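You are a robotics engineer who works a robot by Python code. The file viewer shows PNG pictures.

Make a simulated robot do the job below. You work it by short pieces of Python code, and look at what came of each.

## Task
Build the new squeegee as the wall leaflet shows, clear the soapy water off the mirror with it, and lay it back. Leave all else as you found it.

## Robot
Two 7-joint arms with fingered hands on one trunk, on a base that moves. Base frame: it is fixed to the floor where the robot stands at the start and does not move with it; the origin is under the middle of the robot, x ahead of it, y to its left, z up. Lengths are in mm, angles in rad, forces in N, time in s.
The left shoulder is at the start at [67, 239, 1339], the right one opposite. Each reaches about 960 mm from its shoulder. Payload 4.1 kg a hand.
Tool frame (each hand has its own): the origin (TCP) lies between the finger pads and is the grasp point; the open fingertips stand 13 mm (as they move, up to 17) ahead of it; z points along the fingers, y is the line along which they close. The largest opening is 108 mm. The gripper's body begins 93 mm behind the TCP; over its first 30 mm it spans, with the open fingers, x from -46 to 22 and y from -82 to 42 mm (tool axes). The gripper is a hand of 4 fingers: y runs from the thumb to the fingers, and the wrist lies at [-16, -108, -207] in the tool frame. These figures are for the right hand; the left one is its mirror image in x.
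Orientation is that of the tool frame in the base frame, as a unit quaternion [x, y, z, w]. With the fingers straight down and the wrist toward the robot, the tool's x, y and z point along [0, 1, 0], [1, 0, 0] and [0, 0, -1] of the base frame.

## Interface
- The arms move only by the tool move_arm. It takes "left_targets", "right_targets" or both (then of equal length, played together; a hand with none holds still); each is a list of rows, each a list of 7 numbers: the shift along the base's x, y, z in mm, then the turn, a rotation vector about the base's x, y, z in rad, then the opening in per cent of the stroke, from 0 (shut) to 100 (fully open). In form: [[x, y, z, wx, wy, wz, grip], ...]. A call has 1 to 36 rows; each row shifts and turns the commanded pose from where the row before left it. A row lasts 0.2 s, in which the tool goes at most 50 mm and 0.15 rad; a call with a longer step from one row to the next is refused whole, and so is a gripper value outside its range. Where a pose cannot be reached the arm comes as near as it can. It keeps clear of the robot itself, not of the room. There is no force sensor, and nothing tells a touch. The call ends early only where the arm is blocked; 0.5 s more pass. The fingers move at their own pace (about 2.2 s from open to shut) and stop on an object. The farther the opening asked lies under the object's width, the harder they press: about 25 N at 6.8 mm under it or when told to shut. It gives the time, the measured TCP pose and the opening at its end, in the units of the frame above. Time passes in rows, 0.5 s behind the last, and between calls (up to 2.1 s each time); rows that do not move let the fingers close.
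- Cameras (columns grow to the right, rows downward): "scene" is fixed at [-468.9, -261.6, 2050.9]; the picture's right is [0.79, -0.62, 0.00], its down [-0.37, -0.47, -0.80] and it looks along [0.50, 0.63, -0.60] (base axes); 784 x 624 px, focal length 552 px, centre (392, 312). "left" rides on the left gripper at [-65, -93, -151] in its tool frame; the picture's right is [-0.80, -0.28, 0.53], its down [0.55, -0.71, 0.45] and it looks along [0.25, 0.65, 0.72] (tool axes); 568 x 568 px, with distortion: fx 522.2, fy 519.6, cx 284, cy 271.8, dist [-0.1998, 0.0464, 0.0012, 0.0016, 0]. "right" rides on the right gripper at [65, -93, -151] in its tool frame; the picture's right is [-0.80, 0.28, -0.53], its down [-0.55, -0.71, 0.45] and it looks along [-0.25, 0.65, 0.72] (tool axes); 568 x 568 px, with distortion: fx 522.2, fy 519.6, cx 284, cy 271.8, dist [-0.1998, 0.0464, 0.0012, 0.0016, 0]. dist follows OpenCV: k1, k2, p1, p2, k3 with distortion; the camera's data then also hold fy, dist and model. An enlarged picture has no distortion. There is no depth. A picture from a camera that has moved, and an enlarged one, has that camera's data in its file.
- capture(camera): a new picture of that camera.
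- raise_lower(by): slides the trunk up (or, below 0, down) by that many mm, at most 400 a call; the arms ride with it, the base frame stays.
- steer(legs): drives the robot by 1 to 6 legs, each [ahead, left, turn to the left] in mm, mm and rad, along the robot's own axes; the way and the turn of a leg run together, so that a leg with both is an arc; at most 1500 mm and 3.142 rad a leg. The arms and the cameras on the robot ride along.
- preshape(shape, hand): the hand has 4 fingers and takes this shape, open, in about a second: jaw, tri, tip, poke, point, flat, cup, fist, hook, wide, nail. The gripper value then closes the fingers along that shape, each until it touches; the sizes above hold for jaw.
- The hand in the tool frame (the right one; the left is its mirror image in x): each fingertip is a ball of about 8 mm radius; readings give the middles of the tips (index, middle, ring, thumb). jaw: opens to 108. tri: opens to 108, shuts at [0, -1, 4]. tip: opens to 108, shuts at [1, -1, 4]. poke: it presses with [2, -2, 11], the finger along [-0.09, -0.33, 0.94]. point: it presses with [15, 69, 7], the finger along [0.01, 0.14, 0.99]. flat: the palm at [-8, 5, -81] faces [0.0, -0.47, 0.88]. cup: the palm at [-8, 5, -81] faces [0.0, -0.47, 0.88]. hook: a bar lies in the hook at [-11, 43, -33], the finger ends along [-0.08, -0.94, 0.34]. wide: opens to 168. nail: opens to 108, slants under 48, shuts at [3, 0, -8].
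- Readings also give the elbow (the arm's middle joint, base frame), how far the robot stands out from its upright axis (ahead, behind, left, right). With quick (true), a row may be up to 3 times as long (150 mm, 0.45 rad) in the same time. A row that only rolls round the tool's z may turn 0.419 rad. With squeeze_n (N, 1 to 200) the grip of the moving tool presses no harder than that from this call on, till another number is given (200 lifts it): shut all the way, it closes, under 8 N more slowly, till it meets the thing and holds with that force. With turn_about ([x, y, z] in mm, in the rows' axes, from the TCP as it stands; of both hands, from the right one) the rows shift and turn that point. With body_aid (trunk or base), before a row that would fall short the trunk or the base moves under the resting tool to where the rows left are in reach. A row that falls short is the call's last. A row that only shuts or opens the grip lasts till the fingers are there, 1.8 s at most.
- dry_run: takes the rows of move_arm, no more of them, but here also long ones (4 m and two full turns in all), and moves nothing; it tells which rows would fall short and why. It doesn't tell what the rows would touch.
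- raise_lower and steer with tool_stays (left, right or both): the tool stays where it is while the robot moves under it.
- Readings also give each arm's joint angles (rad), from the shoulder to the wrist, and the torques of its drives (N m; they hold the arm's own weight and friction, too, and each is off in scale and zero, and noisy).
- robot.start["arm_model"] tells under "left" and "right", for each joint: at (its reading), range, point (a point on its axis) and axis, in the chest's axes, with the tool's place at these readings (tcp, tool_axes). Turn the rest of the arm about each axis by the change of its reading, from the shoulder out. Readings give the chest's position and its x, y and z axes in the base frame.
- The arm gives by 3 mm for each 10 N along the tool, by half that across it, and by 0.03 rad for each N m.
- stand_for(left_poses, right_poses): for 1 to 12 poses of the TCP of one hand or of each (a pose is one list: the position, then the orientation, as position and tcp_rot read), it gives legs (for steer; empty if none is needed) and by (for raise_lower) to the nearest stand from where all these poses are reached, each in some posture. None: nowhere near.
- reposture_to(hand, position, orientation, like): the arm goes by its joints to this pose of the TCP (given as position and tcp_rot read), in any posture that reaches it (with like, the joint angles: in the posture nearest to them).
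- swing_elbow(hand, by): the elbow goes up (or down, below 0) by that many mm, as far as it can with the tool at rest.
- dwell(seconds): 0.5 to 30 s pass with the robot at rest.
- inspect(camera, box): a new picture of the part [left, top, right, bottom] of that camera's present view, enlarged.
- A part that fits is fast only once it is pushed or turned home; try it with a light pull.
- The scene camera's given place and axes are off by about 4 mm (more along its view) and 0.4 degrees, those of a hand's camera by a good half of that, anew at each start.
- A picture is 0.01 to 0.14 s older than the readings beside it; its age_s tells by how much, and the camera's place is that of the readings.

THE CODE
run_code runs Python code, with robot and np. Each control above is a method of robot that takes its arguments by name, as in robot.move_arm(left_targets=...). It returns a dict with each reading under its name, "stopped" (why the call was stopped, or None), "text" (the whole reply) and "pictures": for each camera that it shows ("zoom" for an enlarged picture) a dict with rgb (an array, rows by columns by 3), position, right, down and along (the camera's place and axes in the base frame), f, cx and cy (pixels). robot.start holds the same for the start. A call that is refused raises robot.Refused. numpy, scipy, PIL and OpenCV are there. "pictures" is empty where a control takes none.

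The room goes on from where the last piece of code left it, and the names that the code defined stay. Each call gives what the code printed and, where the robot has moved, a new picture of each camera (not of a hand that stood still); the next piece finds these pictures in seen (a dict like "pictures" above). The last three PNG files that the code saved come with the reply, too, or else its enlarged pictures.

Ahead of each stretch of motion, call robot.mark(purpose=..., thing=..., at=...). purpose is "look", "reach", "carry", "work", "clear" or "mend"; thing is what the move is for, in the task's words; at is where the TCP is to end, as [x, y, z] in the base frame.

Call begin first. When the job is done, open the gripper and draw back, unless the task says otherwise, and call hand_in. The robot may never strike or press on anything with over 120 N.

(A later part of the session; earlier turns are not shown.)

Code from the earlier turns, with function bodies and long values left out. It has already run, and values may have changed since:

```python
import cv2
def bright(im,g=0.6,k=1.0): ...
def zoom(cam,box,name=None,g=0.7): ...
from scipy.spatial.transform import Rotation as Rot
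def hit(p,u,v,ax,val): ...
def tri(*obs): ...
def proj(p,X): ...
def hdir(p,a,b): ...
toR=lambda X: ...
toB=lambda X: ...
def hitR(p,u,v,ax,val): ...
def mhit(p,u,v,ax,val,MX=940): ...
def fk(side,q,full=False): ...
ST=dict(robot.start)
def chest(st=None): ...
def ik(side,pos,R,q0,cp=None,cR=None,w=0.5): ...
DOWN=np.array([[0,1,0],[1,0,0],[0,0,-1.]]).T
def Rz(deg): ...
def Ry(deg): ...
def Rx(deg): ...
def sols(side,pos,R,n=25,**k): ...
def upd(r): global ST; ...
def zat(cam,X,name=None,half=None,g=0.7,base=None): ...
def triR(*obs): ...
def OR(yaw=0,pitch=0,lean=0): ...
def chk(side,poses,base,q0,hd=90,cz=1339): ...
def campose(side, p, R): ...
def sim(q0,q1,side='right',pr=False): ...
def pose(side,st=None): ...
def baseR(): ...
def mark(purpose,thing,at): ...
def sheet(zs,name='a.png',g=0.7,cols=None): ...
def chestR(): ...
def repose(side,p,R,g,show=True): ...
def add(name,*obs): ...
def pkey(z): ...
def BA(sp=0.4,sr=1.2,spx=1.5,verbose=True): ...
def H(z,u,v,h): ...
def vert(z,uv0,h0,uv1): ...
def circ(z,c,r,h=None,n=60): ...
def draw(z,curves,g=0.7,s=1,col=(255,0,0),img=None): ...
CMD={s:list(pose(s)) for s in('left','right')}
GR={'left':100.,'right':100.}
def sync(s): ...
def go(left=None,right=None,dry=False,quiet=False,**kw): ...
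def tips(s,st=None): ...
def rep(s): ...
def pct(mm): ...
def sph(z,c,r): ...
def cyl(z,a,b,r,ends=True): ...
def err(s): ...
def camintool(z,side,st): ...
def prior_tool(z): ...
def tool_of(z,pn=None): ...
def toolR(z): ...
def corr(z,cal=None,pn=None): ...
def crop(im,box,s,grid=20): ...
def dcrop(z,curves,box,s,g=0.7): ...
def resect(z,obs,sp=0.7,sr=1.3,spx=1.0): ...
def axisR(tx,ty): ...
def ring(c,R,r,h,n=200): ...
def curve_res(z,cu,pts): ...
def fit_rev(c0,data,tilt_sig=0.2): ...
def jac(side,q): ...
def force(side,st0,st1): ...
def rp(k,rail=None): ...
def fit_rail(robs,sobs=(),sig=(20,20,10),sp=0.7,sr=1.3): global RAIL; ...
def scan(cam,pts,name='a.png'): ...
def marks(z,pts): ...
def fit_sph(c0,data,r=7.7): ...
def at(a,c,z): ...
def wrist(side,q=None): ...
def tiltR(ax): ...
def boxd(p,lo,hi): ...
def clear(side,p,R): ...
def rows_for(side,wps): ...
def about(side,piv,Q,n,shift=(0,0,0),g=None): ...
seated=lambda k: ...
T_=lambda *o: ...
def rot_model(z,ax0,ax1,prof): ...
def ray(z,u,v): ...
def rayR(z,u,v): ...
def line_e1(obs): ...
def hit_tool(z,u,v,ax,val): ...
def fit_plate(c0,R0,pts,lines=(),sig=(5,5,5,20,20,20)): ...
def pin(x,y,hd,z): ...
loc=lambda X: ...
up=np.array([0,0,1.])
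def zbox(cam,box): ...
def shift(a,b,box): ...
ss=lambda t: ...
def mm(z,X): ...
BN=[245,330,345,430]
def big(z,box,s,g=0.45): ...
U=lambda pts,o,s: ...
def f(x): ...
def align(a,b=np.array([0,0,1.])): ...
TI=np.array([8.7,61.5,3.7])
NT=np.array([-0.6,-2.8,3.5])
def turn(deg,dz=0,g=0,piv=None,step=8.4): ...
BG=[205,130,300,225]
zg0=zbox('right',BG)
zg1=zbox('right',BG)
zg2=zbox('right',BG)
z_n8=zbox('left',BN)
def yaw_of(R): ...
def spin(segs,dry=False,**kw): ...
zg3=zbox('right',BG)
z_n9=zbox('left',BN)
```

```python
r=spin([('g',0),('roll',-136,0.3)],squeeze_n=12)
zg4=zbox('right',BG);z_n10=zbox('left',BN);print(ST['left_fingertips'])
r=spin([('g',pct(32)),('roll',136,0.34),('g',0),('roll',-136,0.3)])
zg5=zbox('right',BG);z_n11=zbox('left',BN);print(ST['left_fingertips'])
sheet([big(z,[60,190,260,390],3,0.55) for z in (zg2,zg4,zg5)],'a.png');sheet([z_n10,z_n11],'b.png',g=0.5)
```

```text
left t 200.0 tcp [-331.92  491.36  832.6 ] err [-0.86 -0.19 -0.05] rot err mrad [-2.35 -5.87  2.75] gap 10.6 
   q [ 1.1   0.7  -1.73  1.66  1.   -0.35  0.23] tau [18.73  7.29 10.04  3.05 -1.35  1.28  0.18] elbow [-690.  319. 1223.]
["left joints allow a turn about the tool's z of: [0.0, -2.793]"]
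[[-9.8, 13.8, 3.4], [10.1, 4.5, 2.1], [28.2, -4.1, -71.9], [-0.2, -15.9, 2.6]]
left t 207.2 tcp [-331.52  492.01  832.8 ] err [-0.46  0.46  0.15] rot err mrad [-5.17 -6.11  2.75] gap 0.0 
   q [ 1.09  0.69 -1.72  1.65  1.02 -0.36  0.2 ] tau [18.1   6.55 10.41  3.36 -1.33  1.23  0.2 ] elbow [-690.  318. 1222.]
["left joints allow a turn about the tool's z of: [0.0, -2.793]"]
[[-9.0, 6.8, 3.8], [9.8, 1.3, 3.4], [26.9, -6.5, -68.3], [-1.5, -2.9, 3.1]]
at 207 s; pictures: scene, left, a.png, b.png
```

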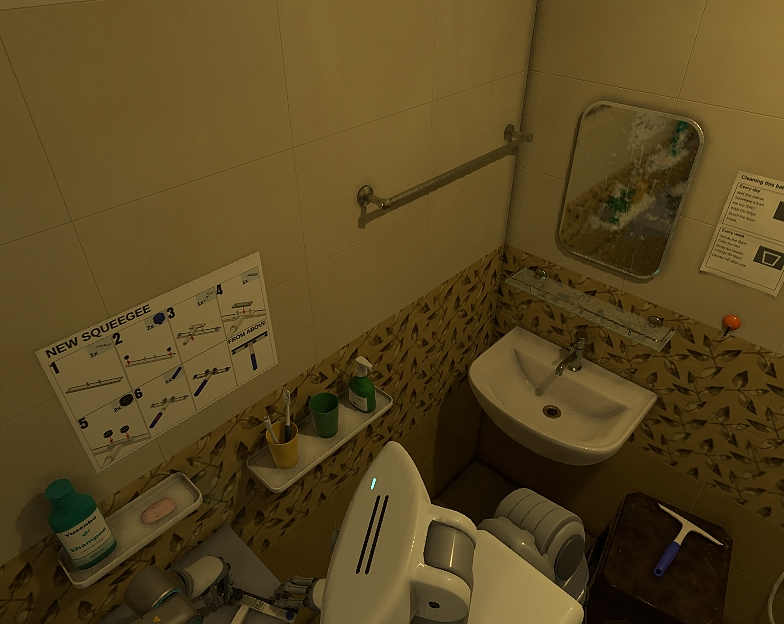

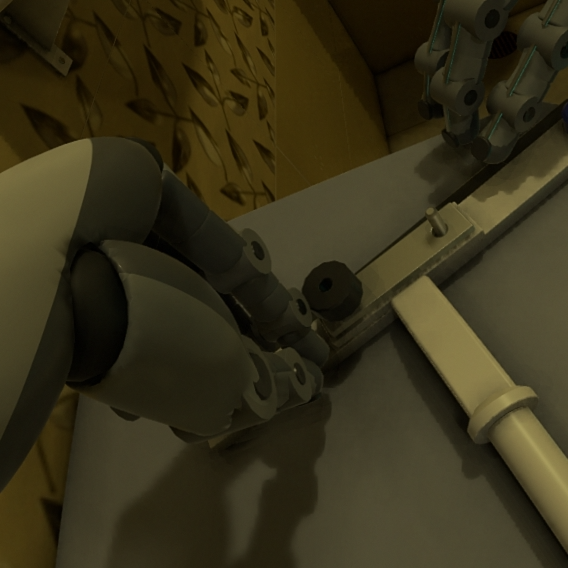

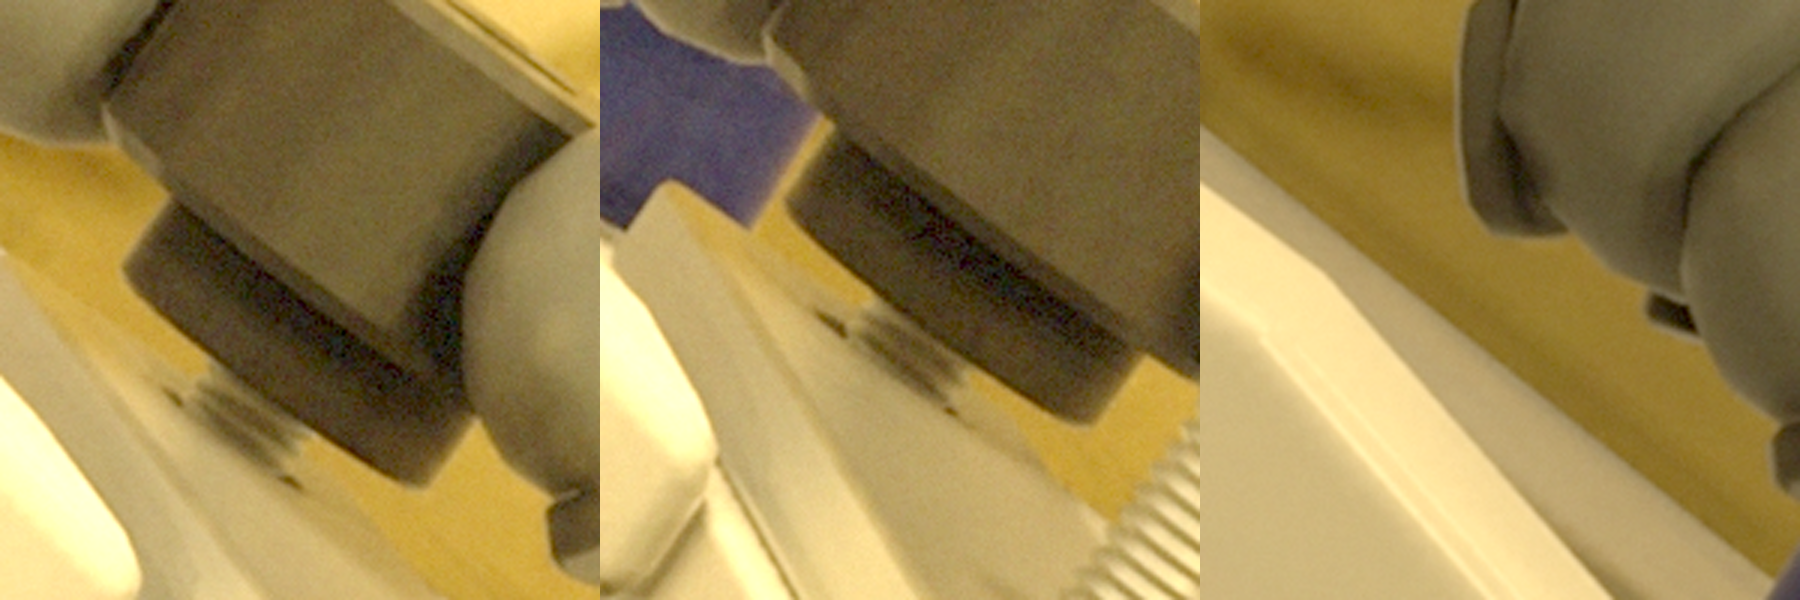

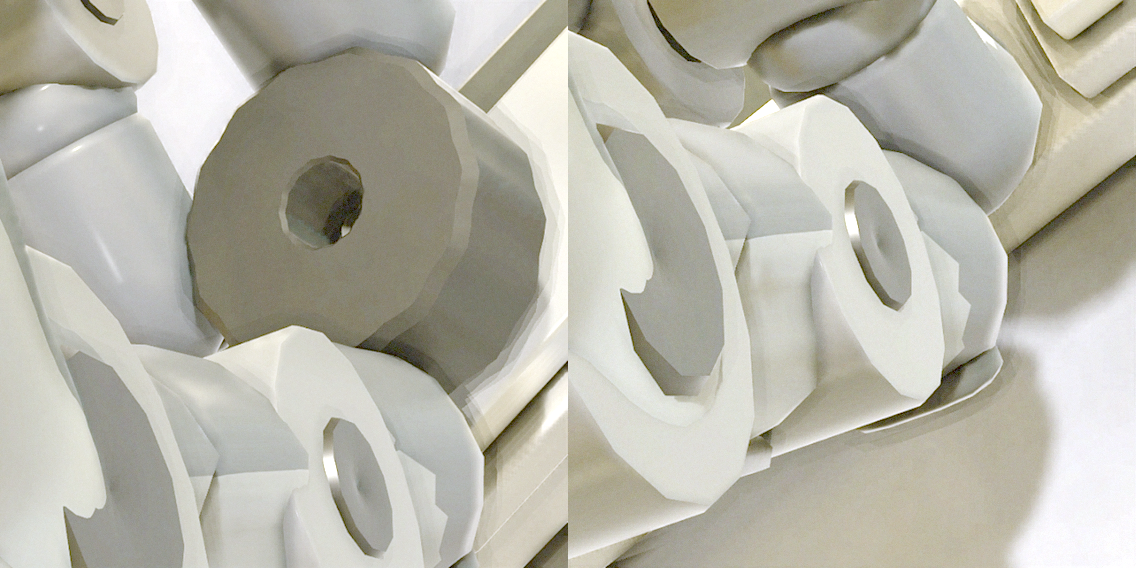

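```python
pl=robot.capture(camera='left')['pictures']['left'];pr=robot.capture(camera='right')['pictures']['right']
za=zbox('left',[280,190,480,390]);zb=zbox('left',[408,60,568,220]);zc=zbox('right',[200,130,340,270])
sheet([za,zb],'a.png',g=0.55);sheet([zc,cv2.resize(bright(pr['rgb'],0.55),None,fx=1,fy=1)],'b.png',g=0.55)
print(ST['right_fingertips'])
```

```text
[[9.3, 60.9, 4.3], [-10.0, 61.1, 4.1], [-27.7, 61.6, -0.4], [-6.2, -60.4, 1.8]]
at 207 s; pictures: a.png, b.png
```

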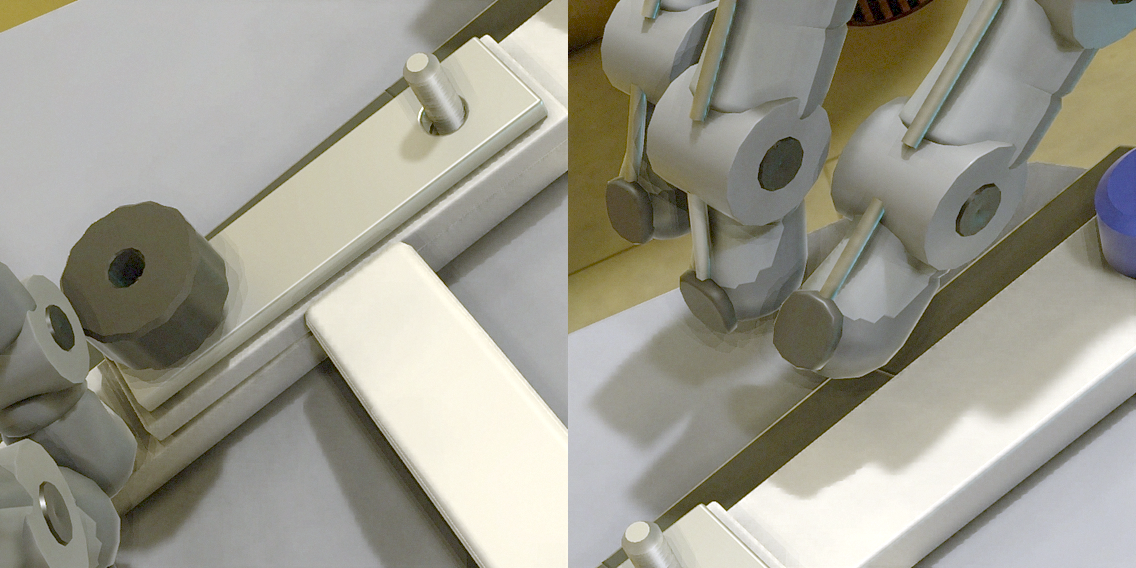

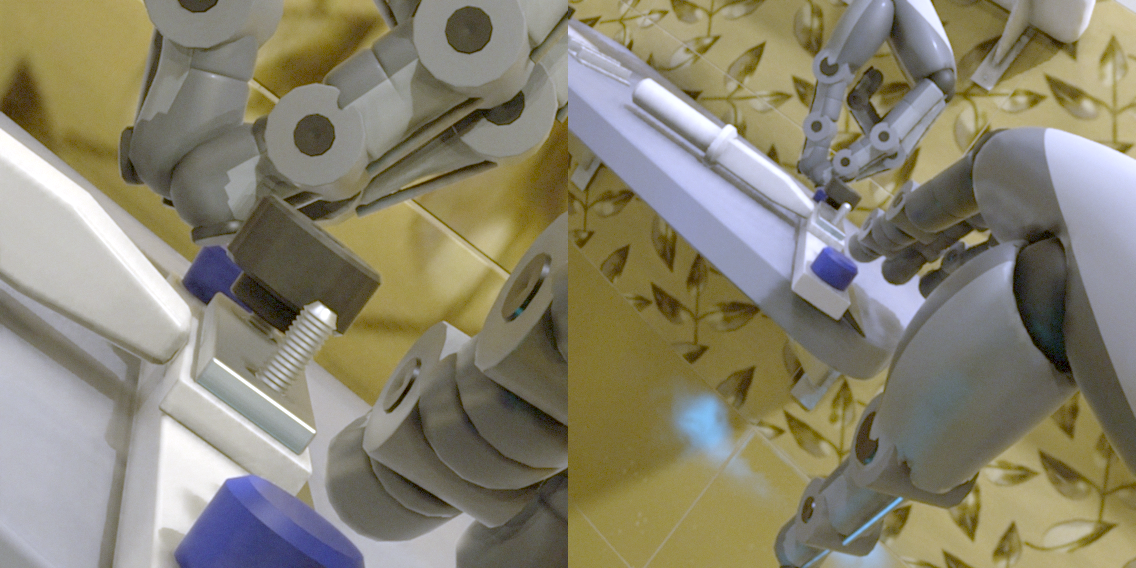

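```python
zd=zbox('right',[210,235,330,355])
s2=T_((za,417,62),(zc,322,305));print(s2, H(za,417,62,828.8),H(za,126,267,835),H(zb,321,374,800.7),H(zb,554,146,800.7))
sheet([zd],'a.png',g=0.55)
```

```text
(array([-278.14,  431.59,  830.09]), array([0.2, 0.2])) [-276.88  431.93  828.8 ] [-298.26  474.8   835.  ] [-243.78  399.63  800.7 ] [-220.43  363.41  800.7 ]
at 207 s; pictures: a.png
```

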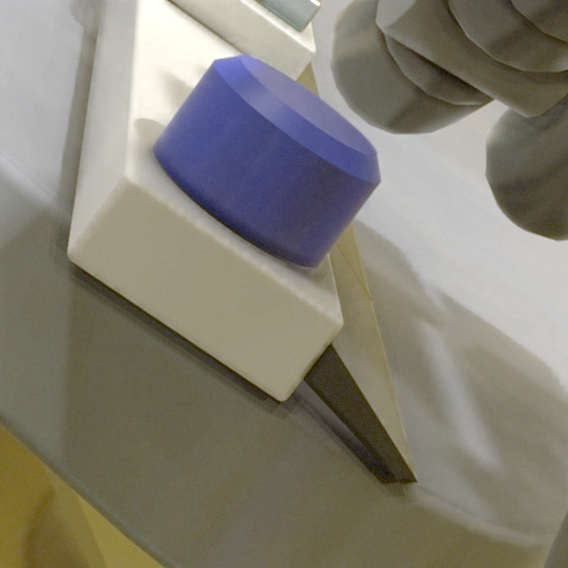

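```python
RAIL=np.array([-289,452,31.])
fit_rail([(za,'stud2',417,62),(za,'seam3',387,91),(zb,'seam4',321,374),(zb,'lipN',554,146),(zb,'stud2',70,531),(zc,'stud2',322,305),(zd,'rNB',127,180),(zd,'rNF',342,325),(zd,'lipN',416,482)],sig=(20,20,10),sp=1.0)
print(T_((za,126,267),(zc,325,235)),rp('stud1'),rp('stud2'),rp([0,-99,10]),rp([-122,0,0]),rp([0,110,0]),rp([-10,-110,0]))
p,R=toolR(za);print(p,CMD['left'][0],R.T@(rp([0,24,27])-p))
print(tips('right'),[loc(t) for t in tips('right')])
```

```text
left [-0.32  0.31 -0.91  0.21 -2.88  2.54]
right [ 0.31 -0.31 -1.01 -0.84  0.25 -2.42]
RAIL [-288.09  453.75   25.57] res [  2.4   1.3  -0.7  -0.5 -34.3 -13.2  -0.4  -0.4   1.6   1.9   0.5   1.4  -0.1  -2.7  -0.2  -0.2  -0.1   1.1]
(array([-298.24,  475.4 ,  833.92]), array([0.05, 0.05])) [-298.44  475.23  828.77] [-277.88  432.01  828.77] [-245.36  364.45  817.65] [-398.14  401.09  807.65] [-335.57  552.98  807.65] [-249.63  350.21  807.65]
[-332.07  492.68  832.83] [-331.06  491.54  832.65] [-26.99  26.48  -1.45]
[[-252.07  402.6   820.73]
 [-235.06  411.71  821.05]
 [-218.33  417.94  824.95]
 [-192.53  324.19  748.16]] [array([ 10.41, -61.69,  13.08]), array([ 29.69, -60.82,  13.4 ]), array([ 47.47, -62.42,  17.29]), array([  30.27, -158.12,  -59.49])]
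at 207 s; pictures: none, as the robot has not moved
```

```python
fit_rail([(za,'stud2',417,62),(za,'seam3',387,91),(zb,'lipN',554,146),(zb,'stud2',70,531),(zc,'stud2',322,305),(zd,'rNB',127,180),(zd,'rNF',342,325),(zd,'lipN',416,482)],sig=(20,20,10),sp=1.0)
NUTF=T_((za,126,267),(zc,325,235))[0];print(NUTF,loc(NUTF))
RH=OR(12,38,0);PLUG=rp([0,-98,10.05]);phold=PLUG+[0,0,8]-RH@TI+2*(Rz(12)@[1,0,0])
qr,Rr=CMD['right'];ql,Rl=CMD['left']
NT=np.array([0.0,0.0,3.5])
pn=np.array([*rp([0.2,23.85,0])[:2],832.6])-[0.0,0.0,0]
wr=[(qr+12*up,Rr,100,2),(phold+[0,0,9],RH,100,4),(phold+[0,0,6],RH,100,1)]
wl=[(ql+22*up+Rl@[3,-2,0],Rl,pct(15),2),(pn+22*up,OR(62,0,0),pct(34),17),(pn+20*up,OR(62,0,0),pct(34),1)]
go(left=wl+[(pn,OR(62,0,0),pct(34),2)],right=wr+[(phold-6*up,RH,100,2)],dry=True)
for y in (70,62,-72,-80,-88): print(y,clear('left',pn,OR(y,0,0)))
```

```text
left [-0.34  0.28 -0.91  0.1  -1.75  2.21]
right [ 0.34 -0.28 -1.   -0.85  0.25 -2.23]
RAIL [-288.08  453.78   25.59] res [ 1.7  0.8 -1.4 -1.1 -1.7 -1.4  0.8  1.4  0.5  1.4 -0.1 -2.7 -0.2 -0.2 -0.1  1.1]
[-298.25  475.37  833.9 ] [ 0.16 23.87 26.25]
22 rows; right hand would fall short: row 6 (row 6: the arm would meet the robot's body; short by 10.0 mm and 0.07 rad; another posture of the arm reaches the last pose; with body_aid the robot looks for a place from which the rows are in reach)
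left fingertips at the last pose, as now bent (base frame): [[-370.0, 437.0, 829.0], [-372.0, 417.0, 830.0], [-370.0, 398.0, 901.0], [-363.0, 427.0, 830.0]]
right fingertips at the last pose, as now bent (base frame): [[-296.0, 326.0, 819.0], [-279.0, 333.0, 819.0], [-261.0, 337.0, 823.0], [-247.0, 240.0, 745.0]]
70 (np.float64(46.65535368473125), 'cam', 'shelfB')
62 (np.float64(52.412748510150294), 'cam', 'shelfB')
-72 (np.float64(52.782710216993905), 'wrist', 'shelfA')
-80 (np.float64(37.622858225055154), 'wrist', 'shelfA')
-88 (np.float64(22.40467149678659), 'wrist', 'shelfA')
at 207 s; pictures: scene
```

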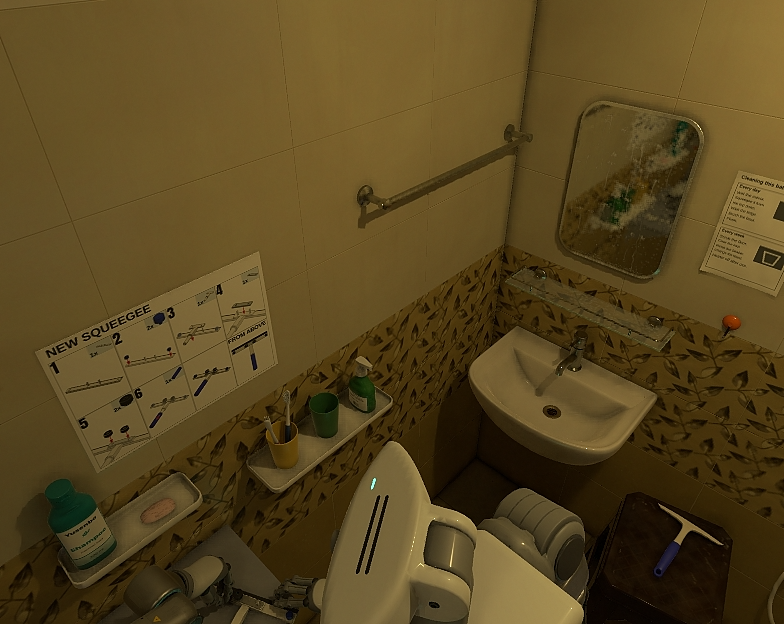

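```python
for yw,pt in [(18,38),(22,38),(26,38),(18,30),(22,32)]:
    RH=OR(yw,pt,0);phold=PLUG+[0,0,8]-RH@TI+2*(Rz(yw)@[1,0,0])
    wr=[(qr+12*up,Rr,100,2),(phold+[0,0,9],RH,100,4),(phold+[0,0,6],RH,100,1)]
    r=robot.dry_run(right_targets=rows_for('right',wr+[(phold-6*up,RH,100,2)])[0]);print(yw,pt,r['text'].split('\n')[0][:150])
```

```text
18 38 every row is in reach
22 38 every row is in reach
26 38 every row is in reach
18 30 every row is in reach
22 32 every row is in reach
at 207 s; pictures: scene
```

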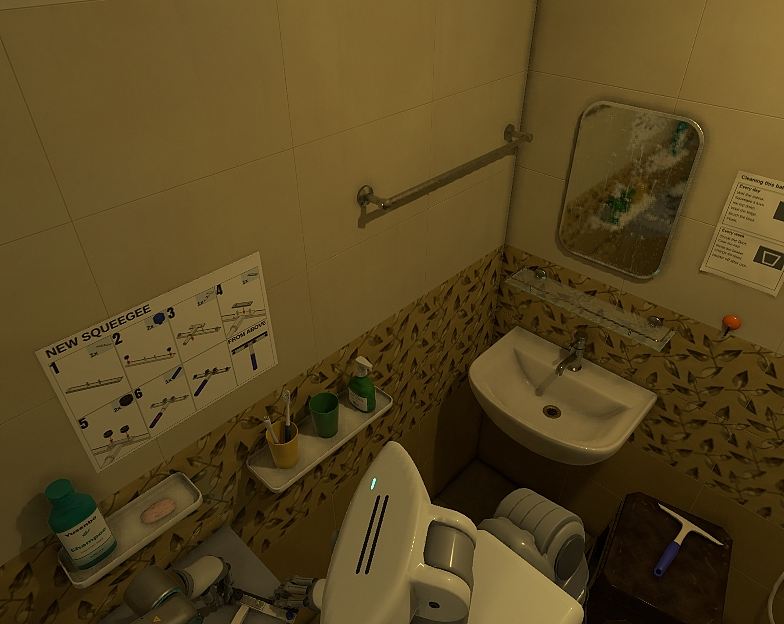

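```python
RH=OR(20,36,0);phold=PLUG+[0,0,8]-RH@TI+2*(Rz(20)@[1,0,0])
wr=[(qr+12*up,Rr,100,2),(phold+[0,0,9],RH,100,4),(phold+[0,0,5],RH,100,1)]
mark('mend','thumb nut',pn)
r=go(left=wl,right=wr)
zr=zat('right',PLUG,half=70);zr2=zat('right',rp([0,10,18]));zl=zat('left',NUTF,half=60);zl3=zat('left',rp([10,-24,10]),half=60);zl2=zat('left',rp([12,100,0]),half=60)
T=tips('right')
sheet([draw(zr,[ring(rp([0,-99,10]),np.eye(3),8.3,0),[T[0]]]),marks(zr2,['stud1','stud2'])],'a.png',g=0.55)
sheet([draw(zl,[ring(NUTF,np.eye(3),10.2,0)]),marks(zl3,['stud2','seam3']),marks(zl2,['lipF','rFF','seamFo'])],'b.png',g=0.55)
```

```text
left t 212.2 tcp [-299.56  475.8   851.7 ] err [-1.36  0.43 -0.9 ] rot err mrad [ 5.37 -1.77 -2.29] gap 32.9 
   q [ 0.62  0.01 -0.99  1.35 -0.04 -2.    2.09] tau [14.22 -1.89  4.72  7.4  -2.28 -0.39  0.13] elbow [-483.  210. 1035.]
right t 212.2 tcp [-219.2   319.41  796.9 ] err [-1.25 -0.84 -0.65] rot err mrad [ 1.31 -4.99  2.08] gap 105.0 
   q [-0.48  0.05 -0.5   1.73 -0.77 -0.02  0.61] tau [-0.23 -1.69 -1.49  9.14 -0.9   1.04  0.08] elbow [ -65. -190.  988.]
["left joints allow a turn about the tool's z of: [2.443, 0.0]", "right joints allow a turn about the tool's z of: [0.0, -2.094]"]
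at 212 s; pictures: scene, right, left, a.png, b.png
```

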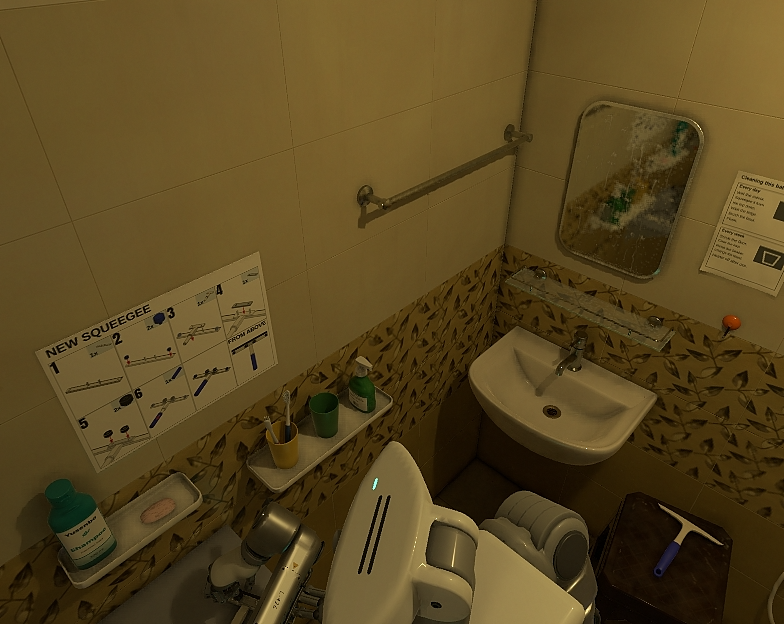

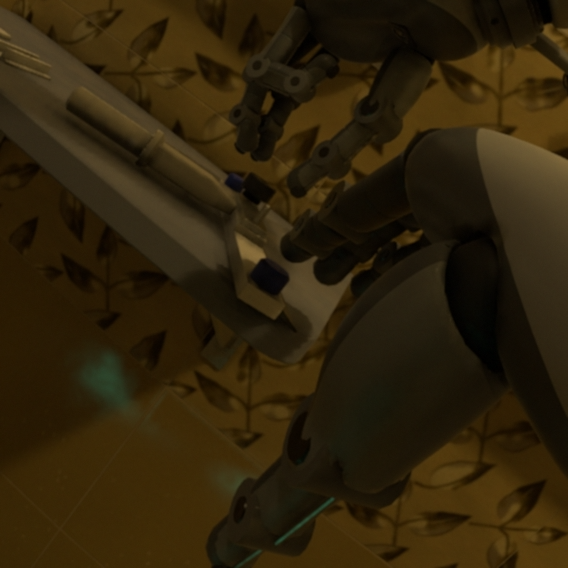

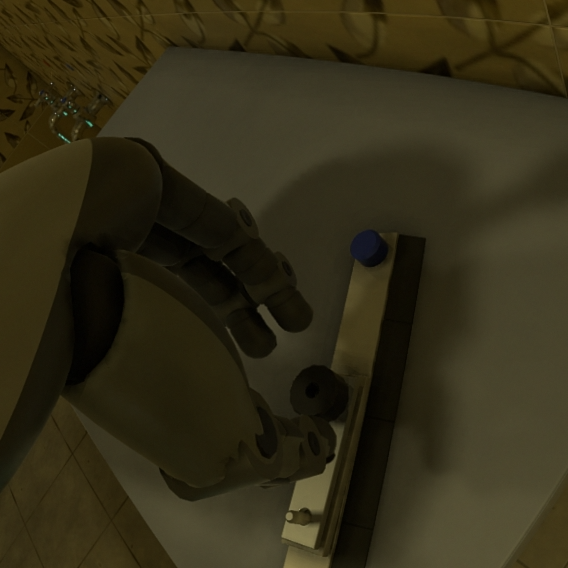

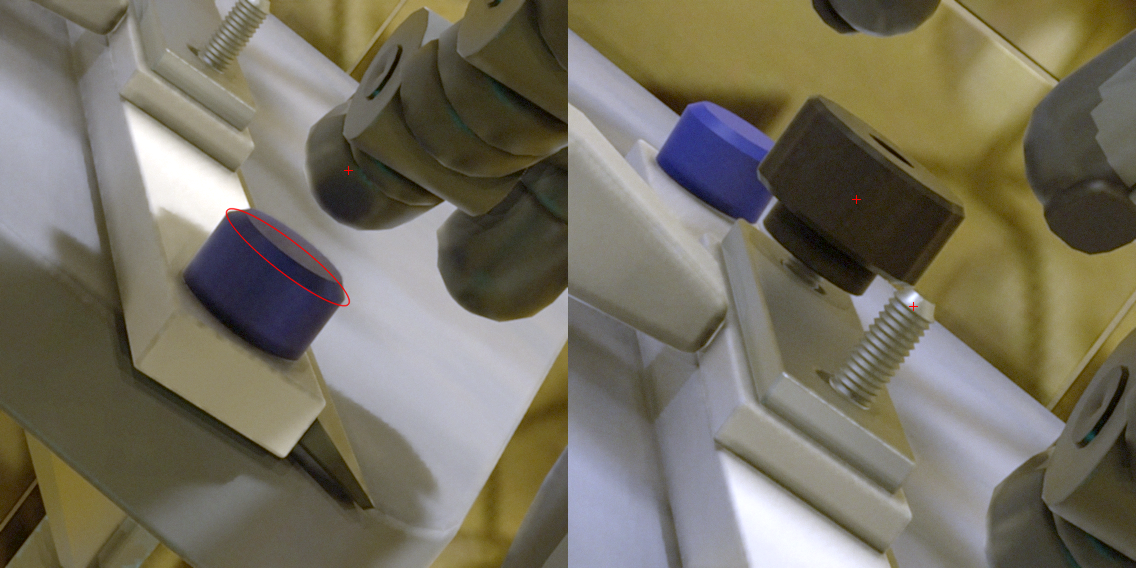

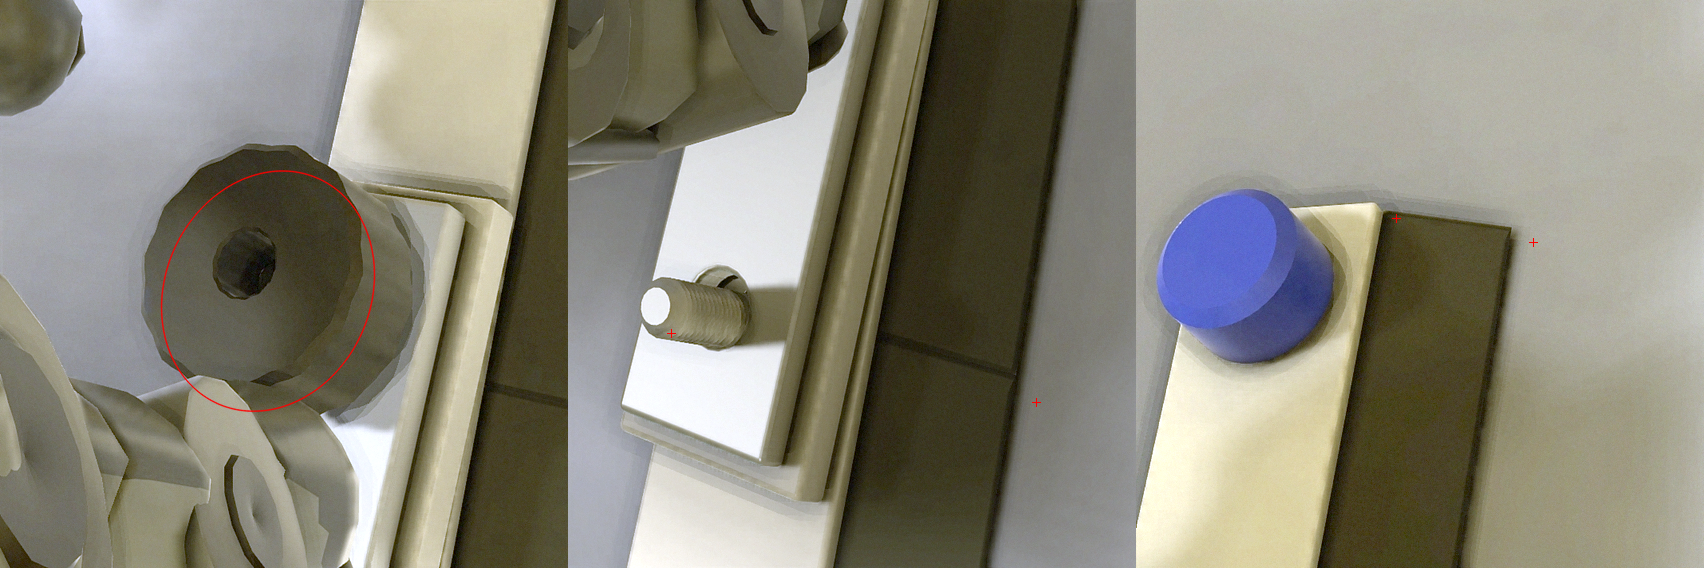

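```python
fit_rail([(zl2,'lipF',375,227),(zl2,'rFF',243,204),(zl3,'stud2',88,306),(zl3,'seam3',447,375),(zl,'seam2',0,0)][:4]+[(zr,'rNB',152,307),(zr,'rNF',325,402),(zr,'lipN',374,508),(zr2,'stud2',344,296)],sig=(1,1,0.3),sp=1.2)
NUTF,e=T_((zl,244,262),(zr2,320,148));print(NUTF,e,loc(NUTF))
p,R=toolR(zl);nc=R.T@(NUTF-p);print(p,CMD['left'][0],nc)
want=np.array([-0.2,2.5,-1.3]);dq=R@(nc-want);print(dq)
```

```text
left [ 1.89 -0.12 -0.17 -0.18 -0.45 -0.09]
right [-0.09 -0.01 -1.23  2.37  2.67  0.06]
RAIL [-288.88  453.96   25.65] res [ 1.9  0.6 -1.6 -0.1 -1.5 -0.2  1.8 -0.1 22.4  1.8 -2.9  1.1 -2.6 -1.   1.  -1.4]
[-299.06  475.64  834.64] [0.08 0.08] [ 0.21 23.95 26.99]
[-298.02  475.21  852.  ] [-298.2   475.37  852.6 ] [ 0.17  1.12 17.36]
[  1.08  -0.91 -18.66]
at 212 s; pictures: none, as the robot has not moved
```

```python
ql,Rl=CMD['left'];qr,Rr=CMD['right'];st0=dict(ST)
pn=ql+dq
r=go(left=[(pn+[0,0,12],Rl,pct(32),1),(pn,Rl,pct(30),2)],right=[(qr-4*up,Rr,100,1),(qr-11*up,Rr,100,2)])
print(force('right',st0,ST),ST['right_fingertips'][0])
z_o=zbox('left',BN)
r=go(left=[(pn,Rl,pct(12),1)],squeeze_n=25);print(ST['left_fingertips'])
z_c=zbox('left',BN);BG=[215,135,310,230];zg6=zbox('right',BG)
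sheet([z_o,z_c,zg6],'a.png',g=0.5)
```

```text
left t 213.3 tcp [-299.64  474.6   834.4 ] err [-2.52  0.14  0.46] rot err mrad [ 4.47  0.01 -2.29] gap 30.9 
   q [ 0.61  0.   -1.    1.3  -0.04 -1.95  2.1 ] tau [14.59 -1.65  5.22  7.46 -2.17 -0.41  0.21] elbow [-482.  204. 1030.]
right t 213.3 tcp [-219.43  319.85  788.1 ] err [-1.49 -0.4   1.55] rot err mrad [ 7.6  -4.36  2.09] gap 105.6 
   q [-0.48  0.02 -0.48  1.7  -0.77  0.02  0.59] tau [-0.85 -1.41 -1.17  7.21 -0.73  0.43  0.05] elbow [ -73. -186.  984.]
["left joints allow a turn about the tool's z of: [2.443, -0.175]", "right joints allow a turn about the tool's z of: [0.0, -2.094]"]
[ 0.72 -1.58  4.29] [7.9, 64.1, 3.1]
left t 214.8 tcp [-299.88  474.34  834.  ] err [-2.76 -0.12  0.06] rot err mrad [ 5.37 -1.77 -2.29] gap 17.6 
   q [ 0.6   0.   -1.    1.3  -0.04 -1.95  2.1 ] tau [15.58 -1.33  6.02  6.94 -2.7  -0.44  0.29] elbow [-479.  202. 1028.]
["left joints allow a turn about the tool's z of: [2.443, -0.175]"]
[[-9.4, 15.1, 2.3], [8.7, 13.9, 3.2], [27.4, -7.0, -64.6], [-0.2, -14.8, 2.6]]
at 215 s; pictures: scene, right, left, a.png
```

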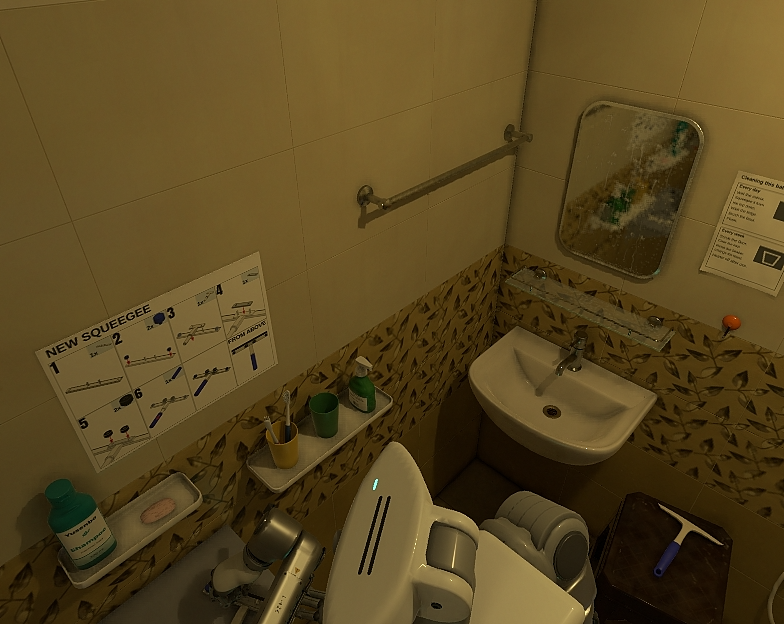

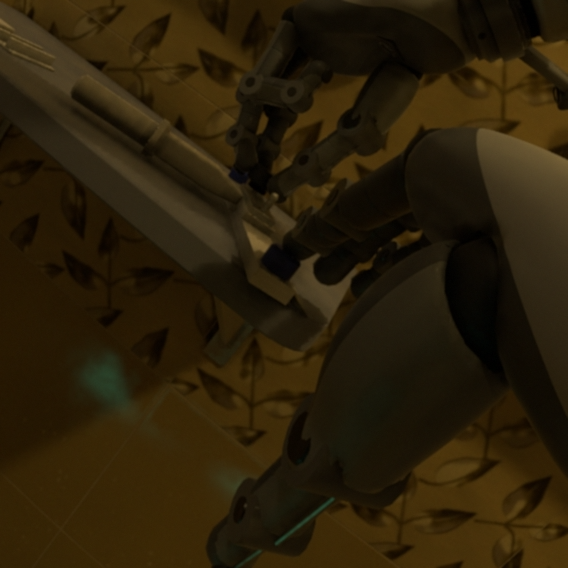

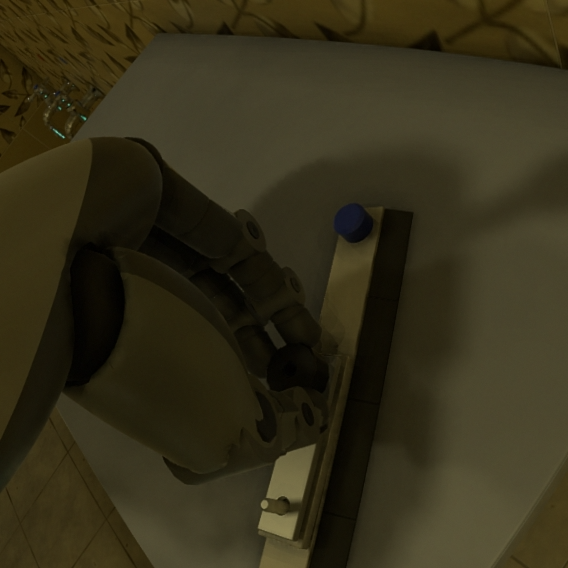

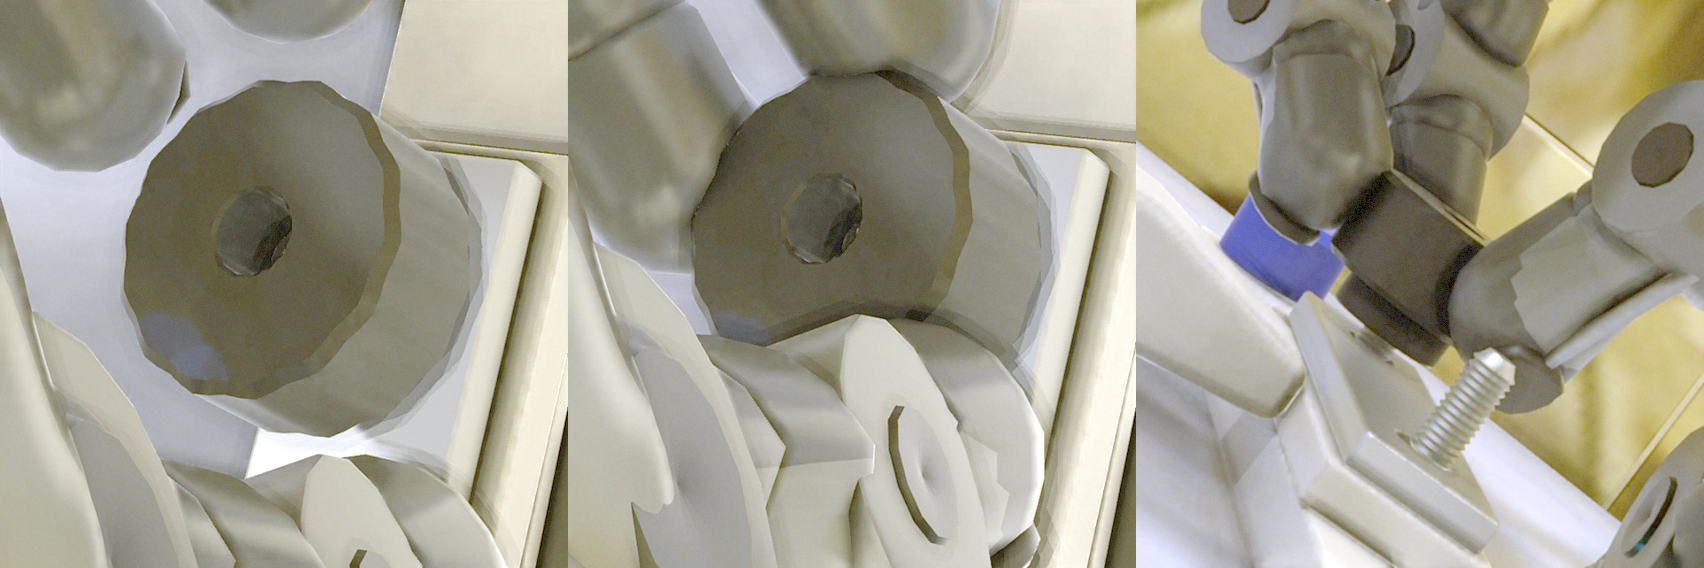

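```python
NT=np.array([0.0,1.0,3.5])
mark('work','thumb nut',CMD['left'][0])
r=spin([('roll',-136,0.2)])
print(ST['left_fingertips'],ST['right_fingertips'][0])
z_c2=zbox('left',BN);zg7=zbox('right',BG)
sheet([z_c2,zg7],'a.png',g=0.5);sheet([big(z,[160,240,340,420],3,0.55) for z in (zg6,zg7)],'b.png')
```

```text
left t 217.8 tcp [-299.78  476.34  834.5 ] err [-0.82  1.69  0.56] rot err mrad [ 4.69 -6.77 -1.77] gap 15.8 
   q [ 1.14  0.64 -1.8   1.66  0.88 -0.32  0.37] tau [19.59  6.74  9.34  2.71 -1.22  1.25  0.02] elbow [-667.  331. 1224.]
["left joints allow a turn about the tool's z of: [0.175, -2.618]"]
[[-9.0, 15.0, 4.4], [10.3, 13.2, 4.3], [26.6, -4.4, -69.8], [-0.8, -13.2, 2.2]] [7.6, 57.7, 4.7]
at 218 s; pictures: scene, left, a.png, b.png
```

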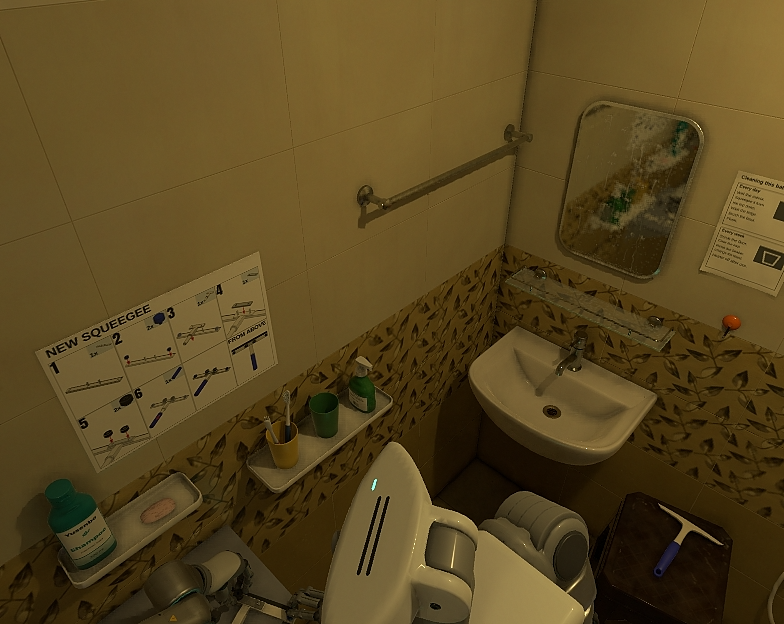

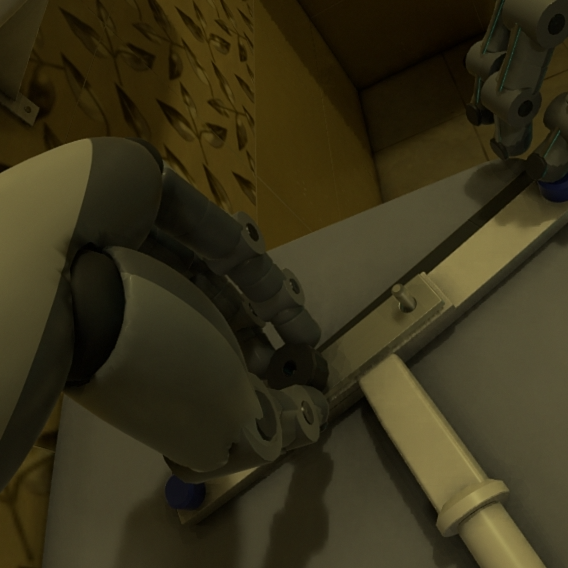

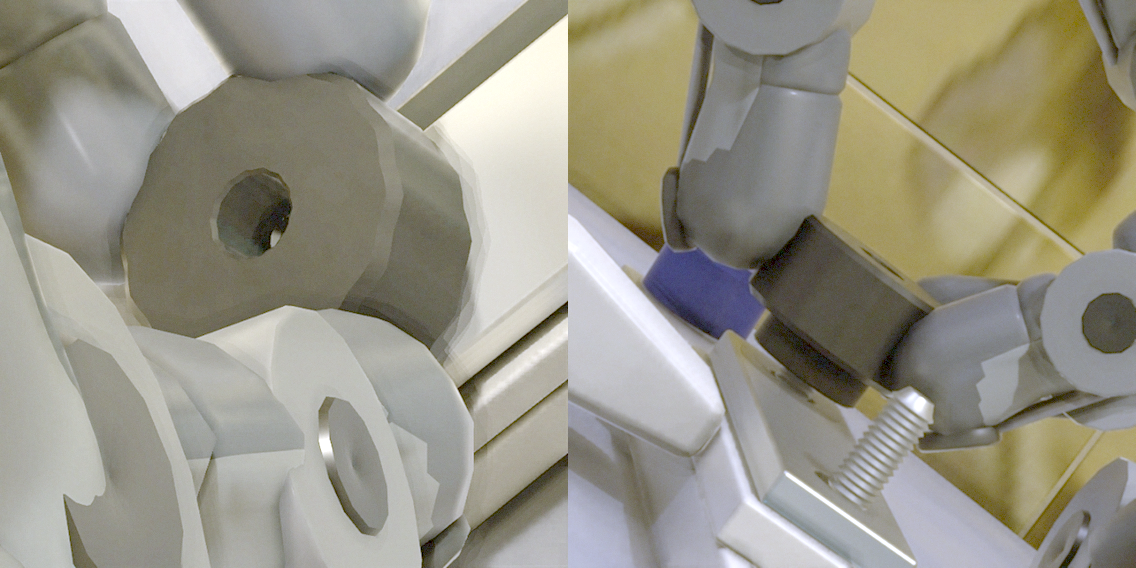

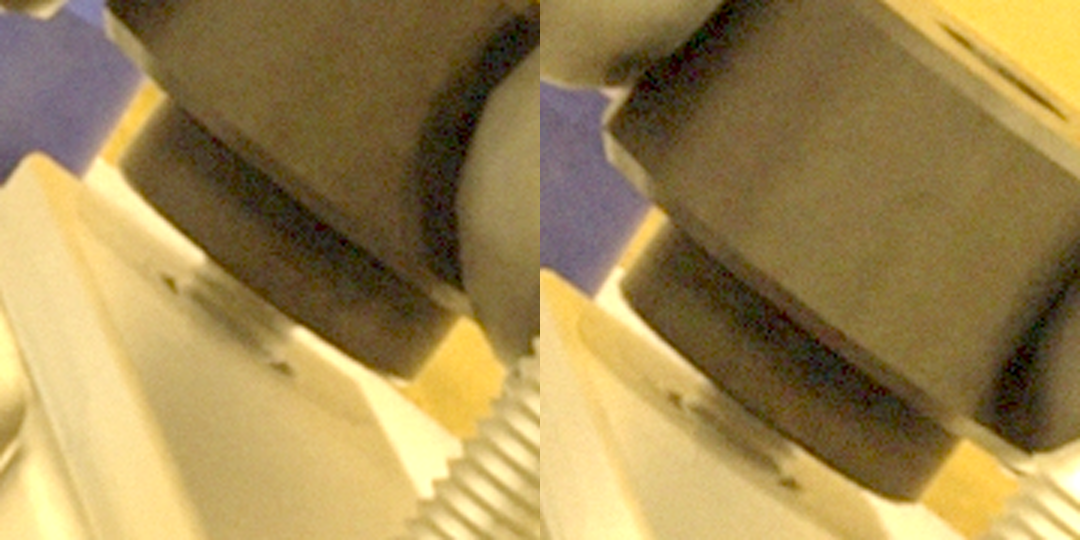

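```python
zr=zat('right',rp([0,-99,8]),half=70);zl3=zat('left',rp([5,-30,10]),half=70);zl2=zat('left',rp([0,100,0]),half=60);zl4=zbox('left',[448,100,568,220])
print(pose('right')[0],CMD['right'][0],Rot.from_matrix(pose('right')[1]@CMD['right'][1].T).as_rotvec()*1e3,ST['right_joint torques'])
sheet([marks(zr,['rNB','rNF','lipN','stud2']),zl4],'a.png',g=0.55);sheet([marks(zl3,['stud2','seam3']),marks(zl2,['rFB',rp([0,99,10])])],'b.png',g=0.55)
```

```text
[-219.8   320.81  791.  ] [-217.94  320.25  786.55] [17.66  3.01  2.22] [-3.4, 0.07, -1.03, 4.3, -0.64, -0.99, -0.07]
at 218 s; pictures: a.png, b.png
```

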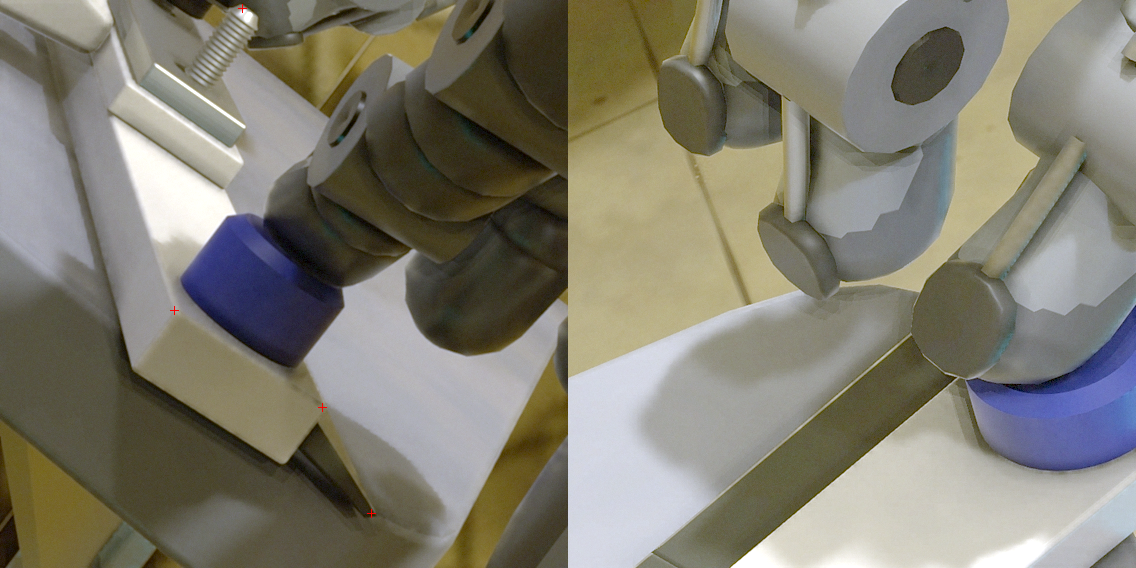

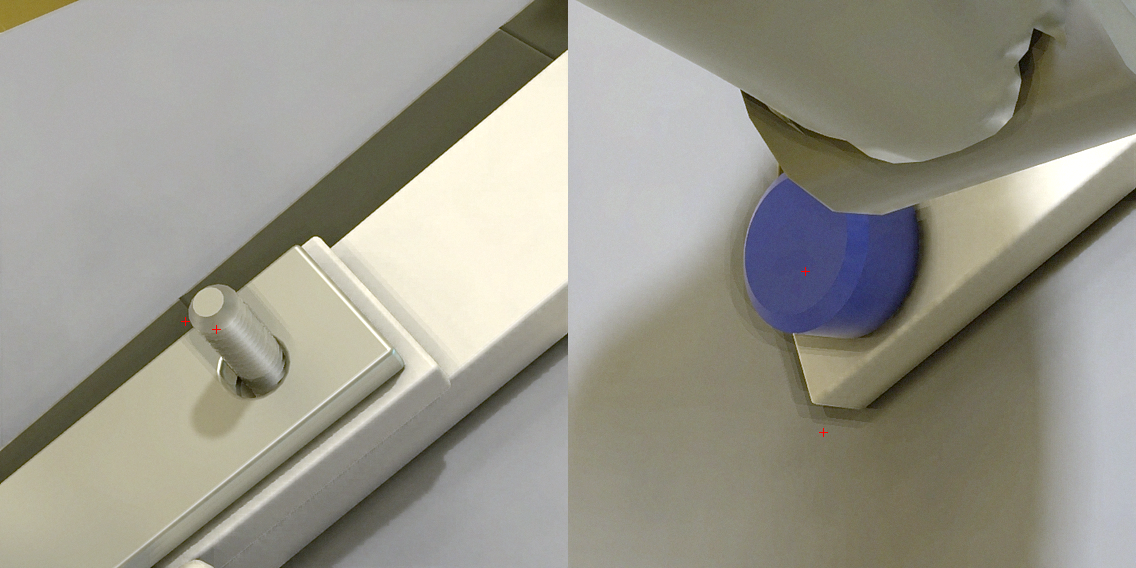

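```python
def cycle(ang=136,op=30,cl=12):
    r=spin([('g',pct(op)),('roll',ang,0.3),('g',pct(cl)),('roll',-ang,0.2)])
    T=np.array(ST['left_fingertips']);print(T[[0,1,3]].tolist(),ST['right_fingertips'][0])
    zc_=zbox('left',BN);zg_=zbox('right',BG)
    ok=abs(T[0,1]-T[1,1])<4.5 and abs(T[3,0])<4 and T[0,1]-T[3,1]>24
    return ok,zc_,zg_
outs=[]
for i in range(3):
    ok,a,b=cycle();outs.append((a,b))
    if not ok: print('off centre');break
sheet([a for a,b in outs],'a.png',g=0.5);sheet([big(b,[160,260,340,440],3,0.55) for a,b in outs],'b.png')
```

```text
left t 224.7 tcp [-299.8   476.24  834.4 ] err [-0.83  1.59  0.46] rot err mrad [-0.95 -7.15  2.68] gap 14.3 
   q [ 1.12  0.65 -1.76  1.66  0.91 -0.35  0.33] tau [19.13  6.45  9.61  2.34 -1.37  0.98  0.02] elbow [-673.  327. 1220.]
["left joints allow a turn about the tool's z of: [0.175, -2.618]"]
[[-10.1, 14.0, 4.6], [10.1, 15.0, 3.0], [-0.3, -14.2, 2.8]] [9.4, 59.1, 4.1]
left t 231.7 tcp [-300.26  476.52  834.4 ] err [-1.3   1.86  0.46] rot err mrad [0.   0.   2.68] gap 15.7 
   q [ 1.11  0.65 -1.76  1.66  0.92 -0.36  0.32] tau [18.38  5.87  9.69  3.16 -1.21  1.05  0.21] elbow [-670.  326. 1217.]
["left joints allow a turn about the tool's z of: [0.175, -2.618]"]
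[[-9.6, 14.9, 3.8], [10.4, 15.0, 3.8], [0.1, -16.5, 3.1]] [9.0, 58.4, 4.9]
left t 238.8 tcp [-301.34  474.05  833.1 ] err [-2.37 -0.61 -0.84] rot err mrad [-2.64 -3.01  5.44] gap 15.8 
   q [ 1.1   0.65 -1.74  1.66  0.93 -0.37  0.3 ] tau [18.49  6.88  9.84  2.52 -1.72  0.58  0.19] elbow [-671.  325. 1216.]
["left joints allow a turn about the tool's z of: [0.0, -2.618]"]
[[-9.1, 15.1, 4.4], [9.0, 14.9, 4.0], [0.3, -13.7, 3.5]] [7.9, 59.7, 4.8]
at 239 s; pictures: scene, a.png, b.png
```

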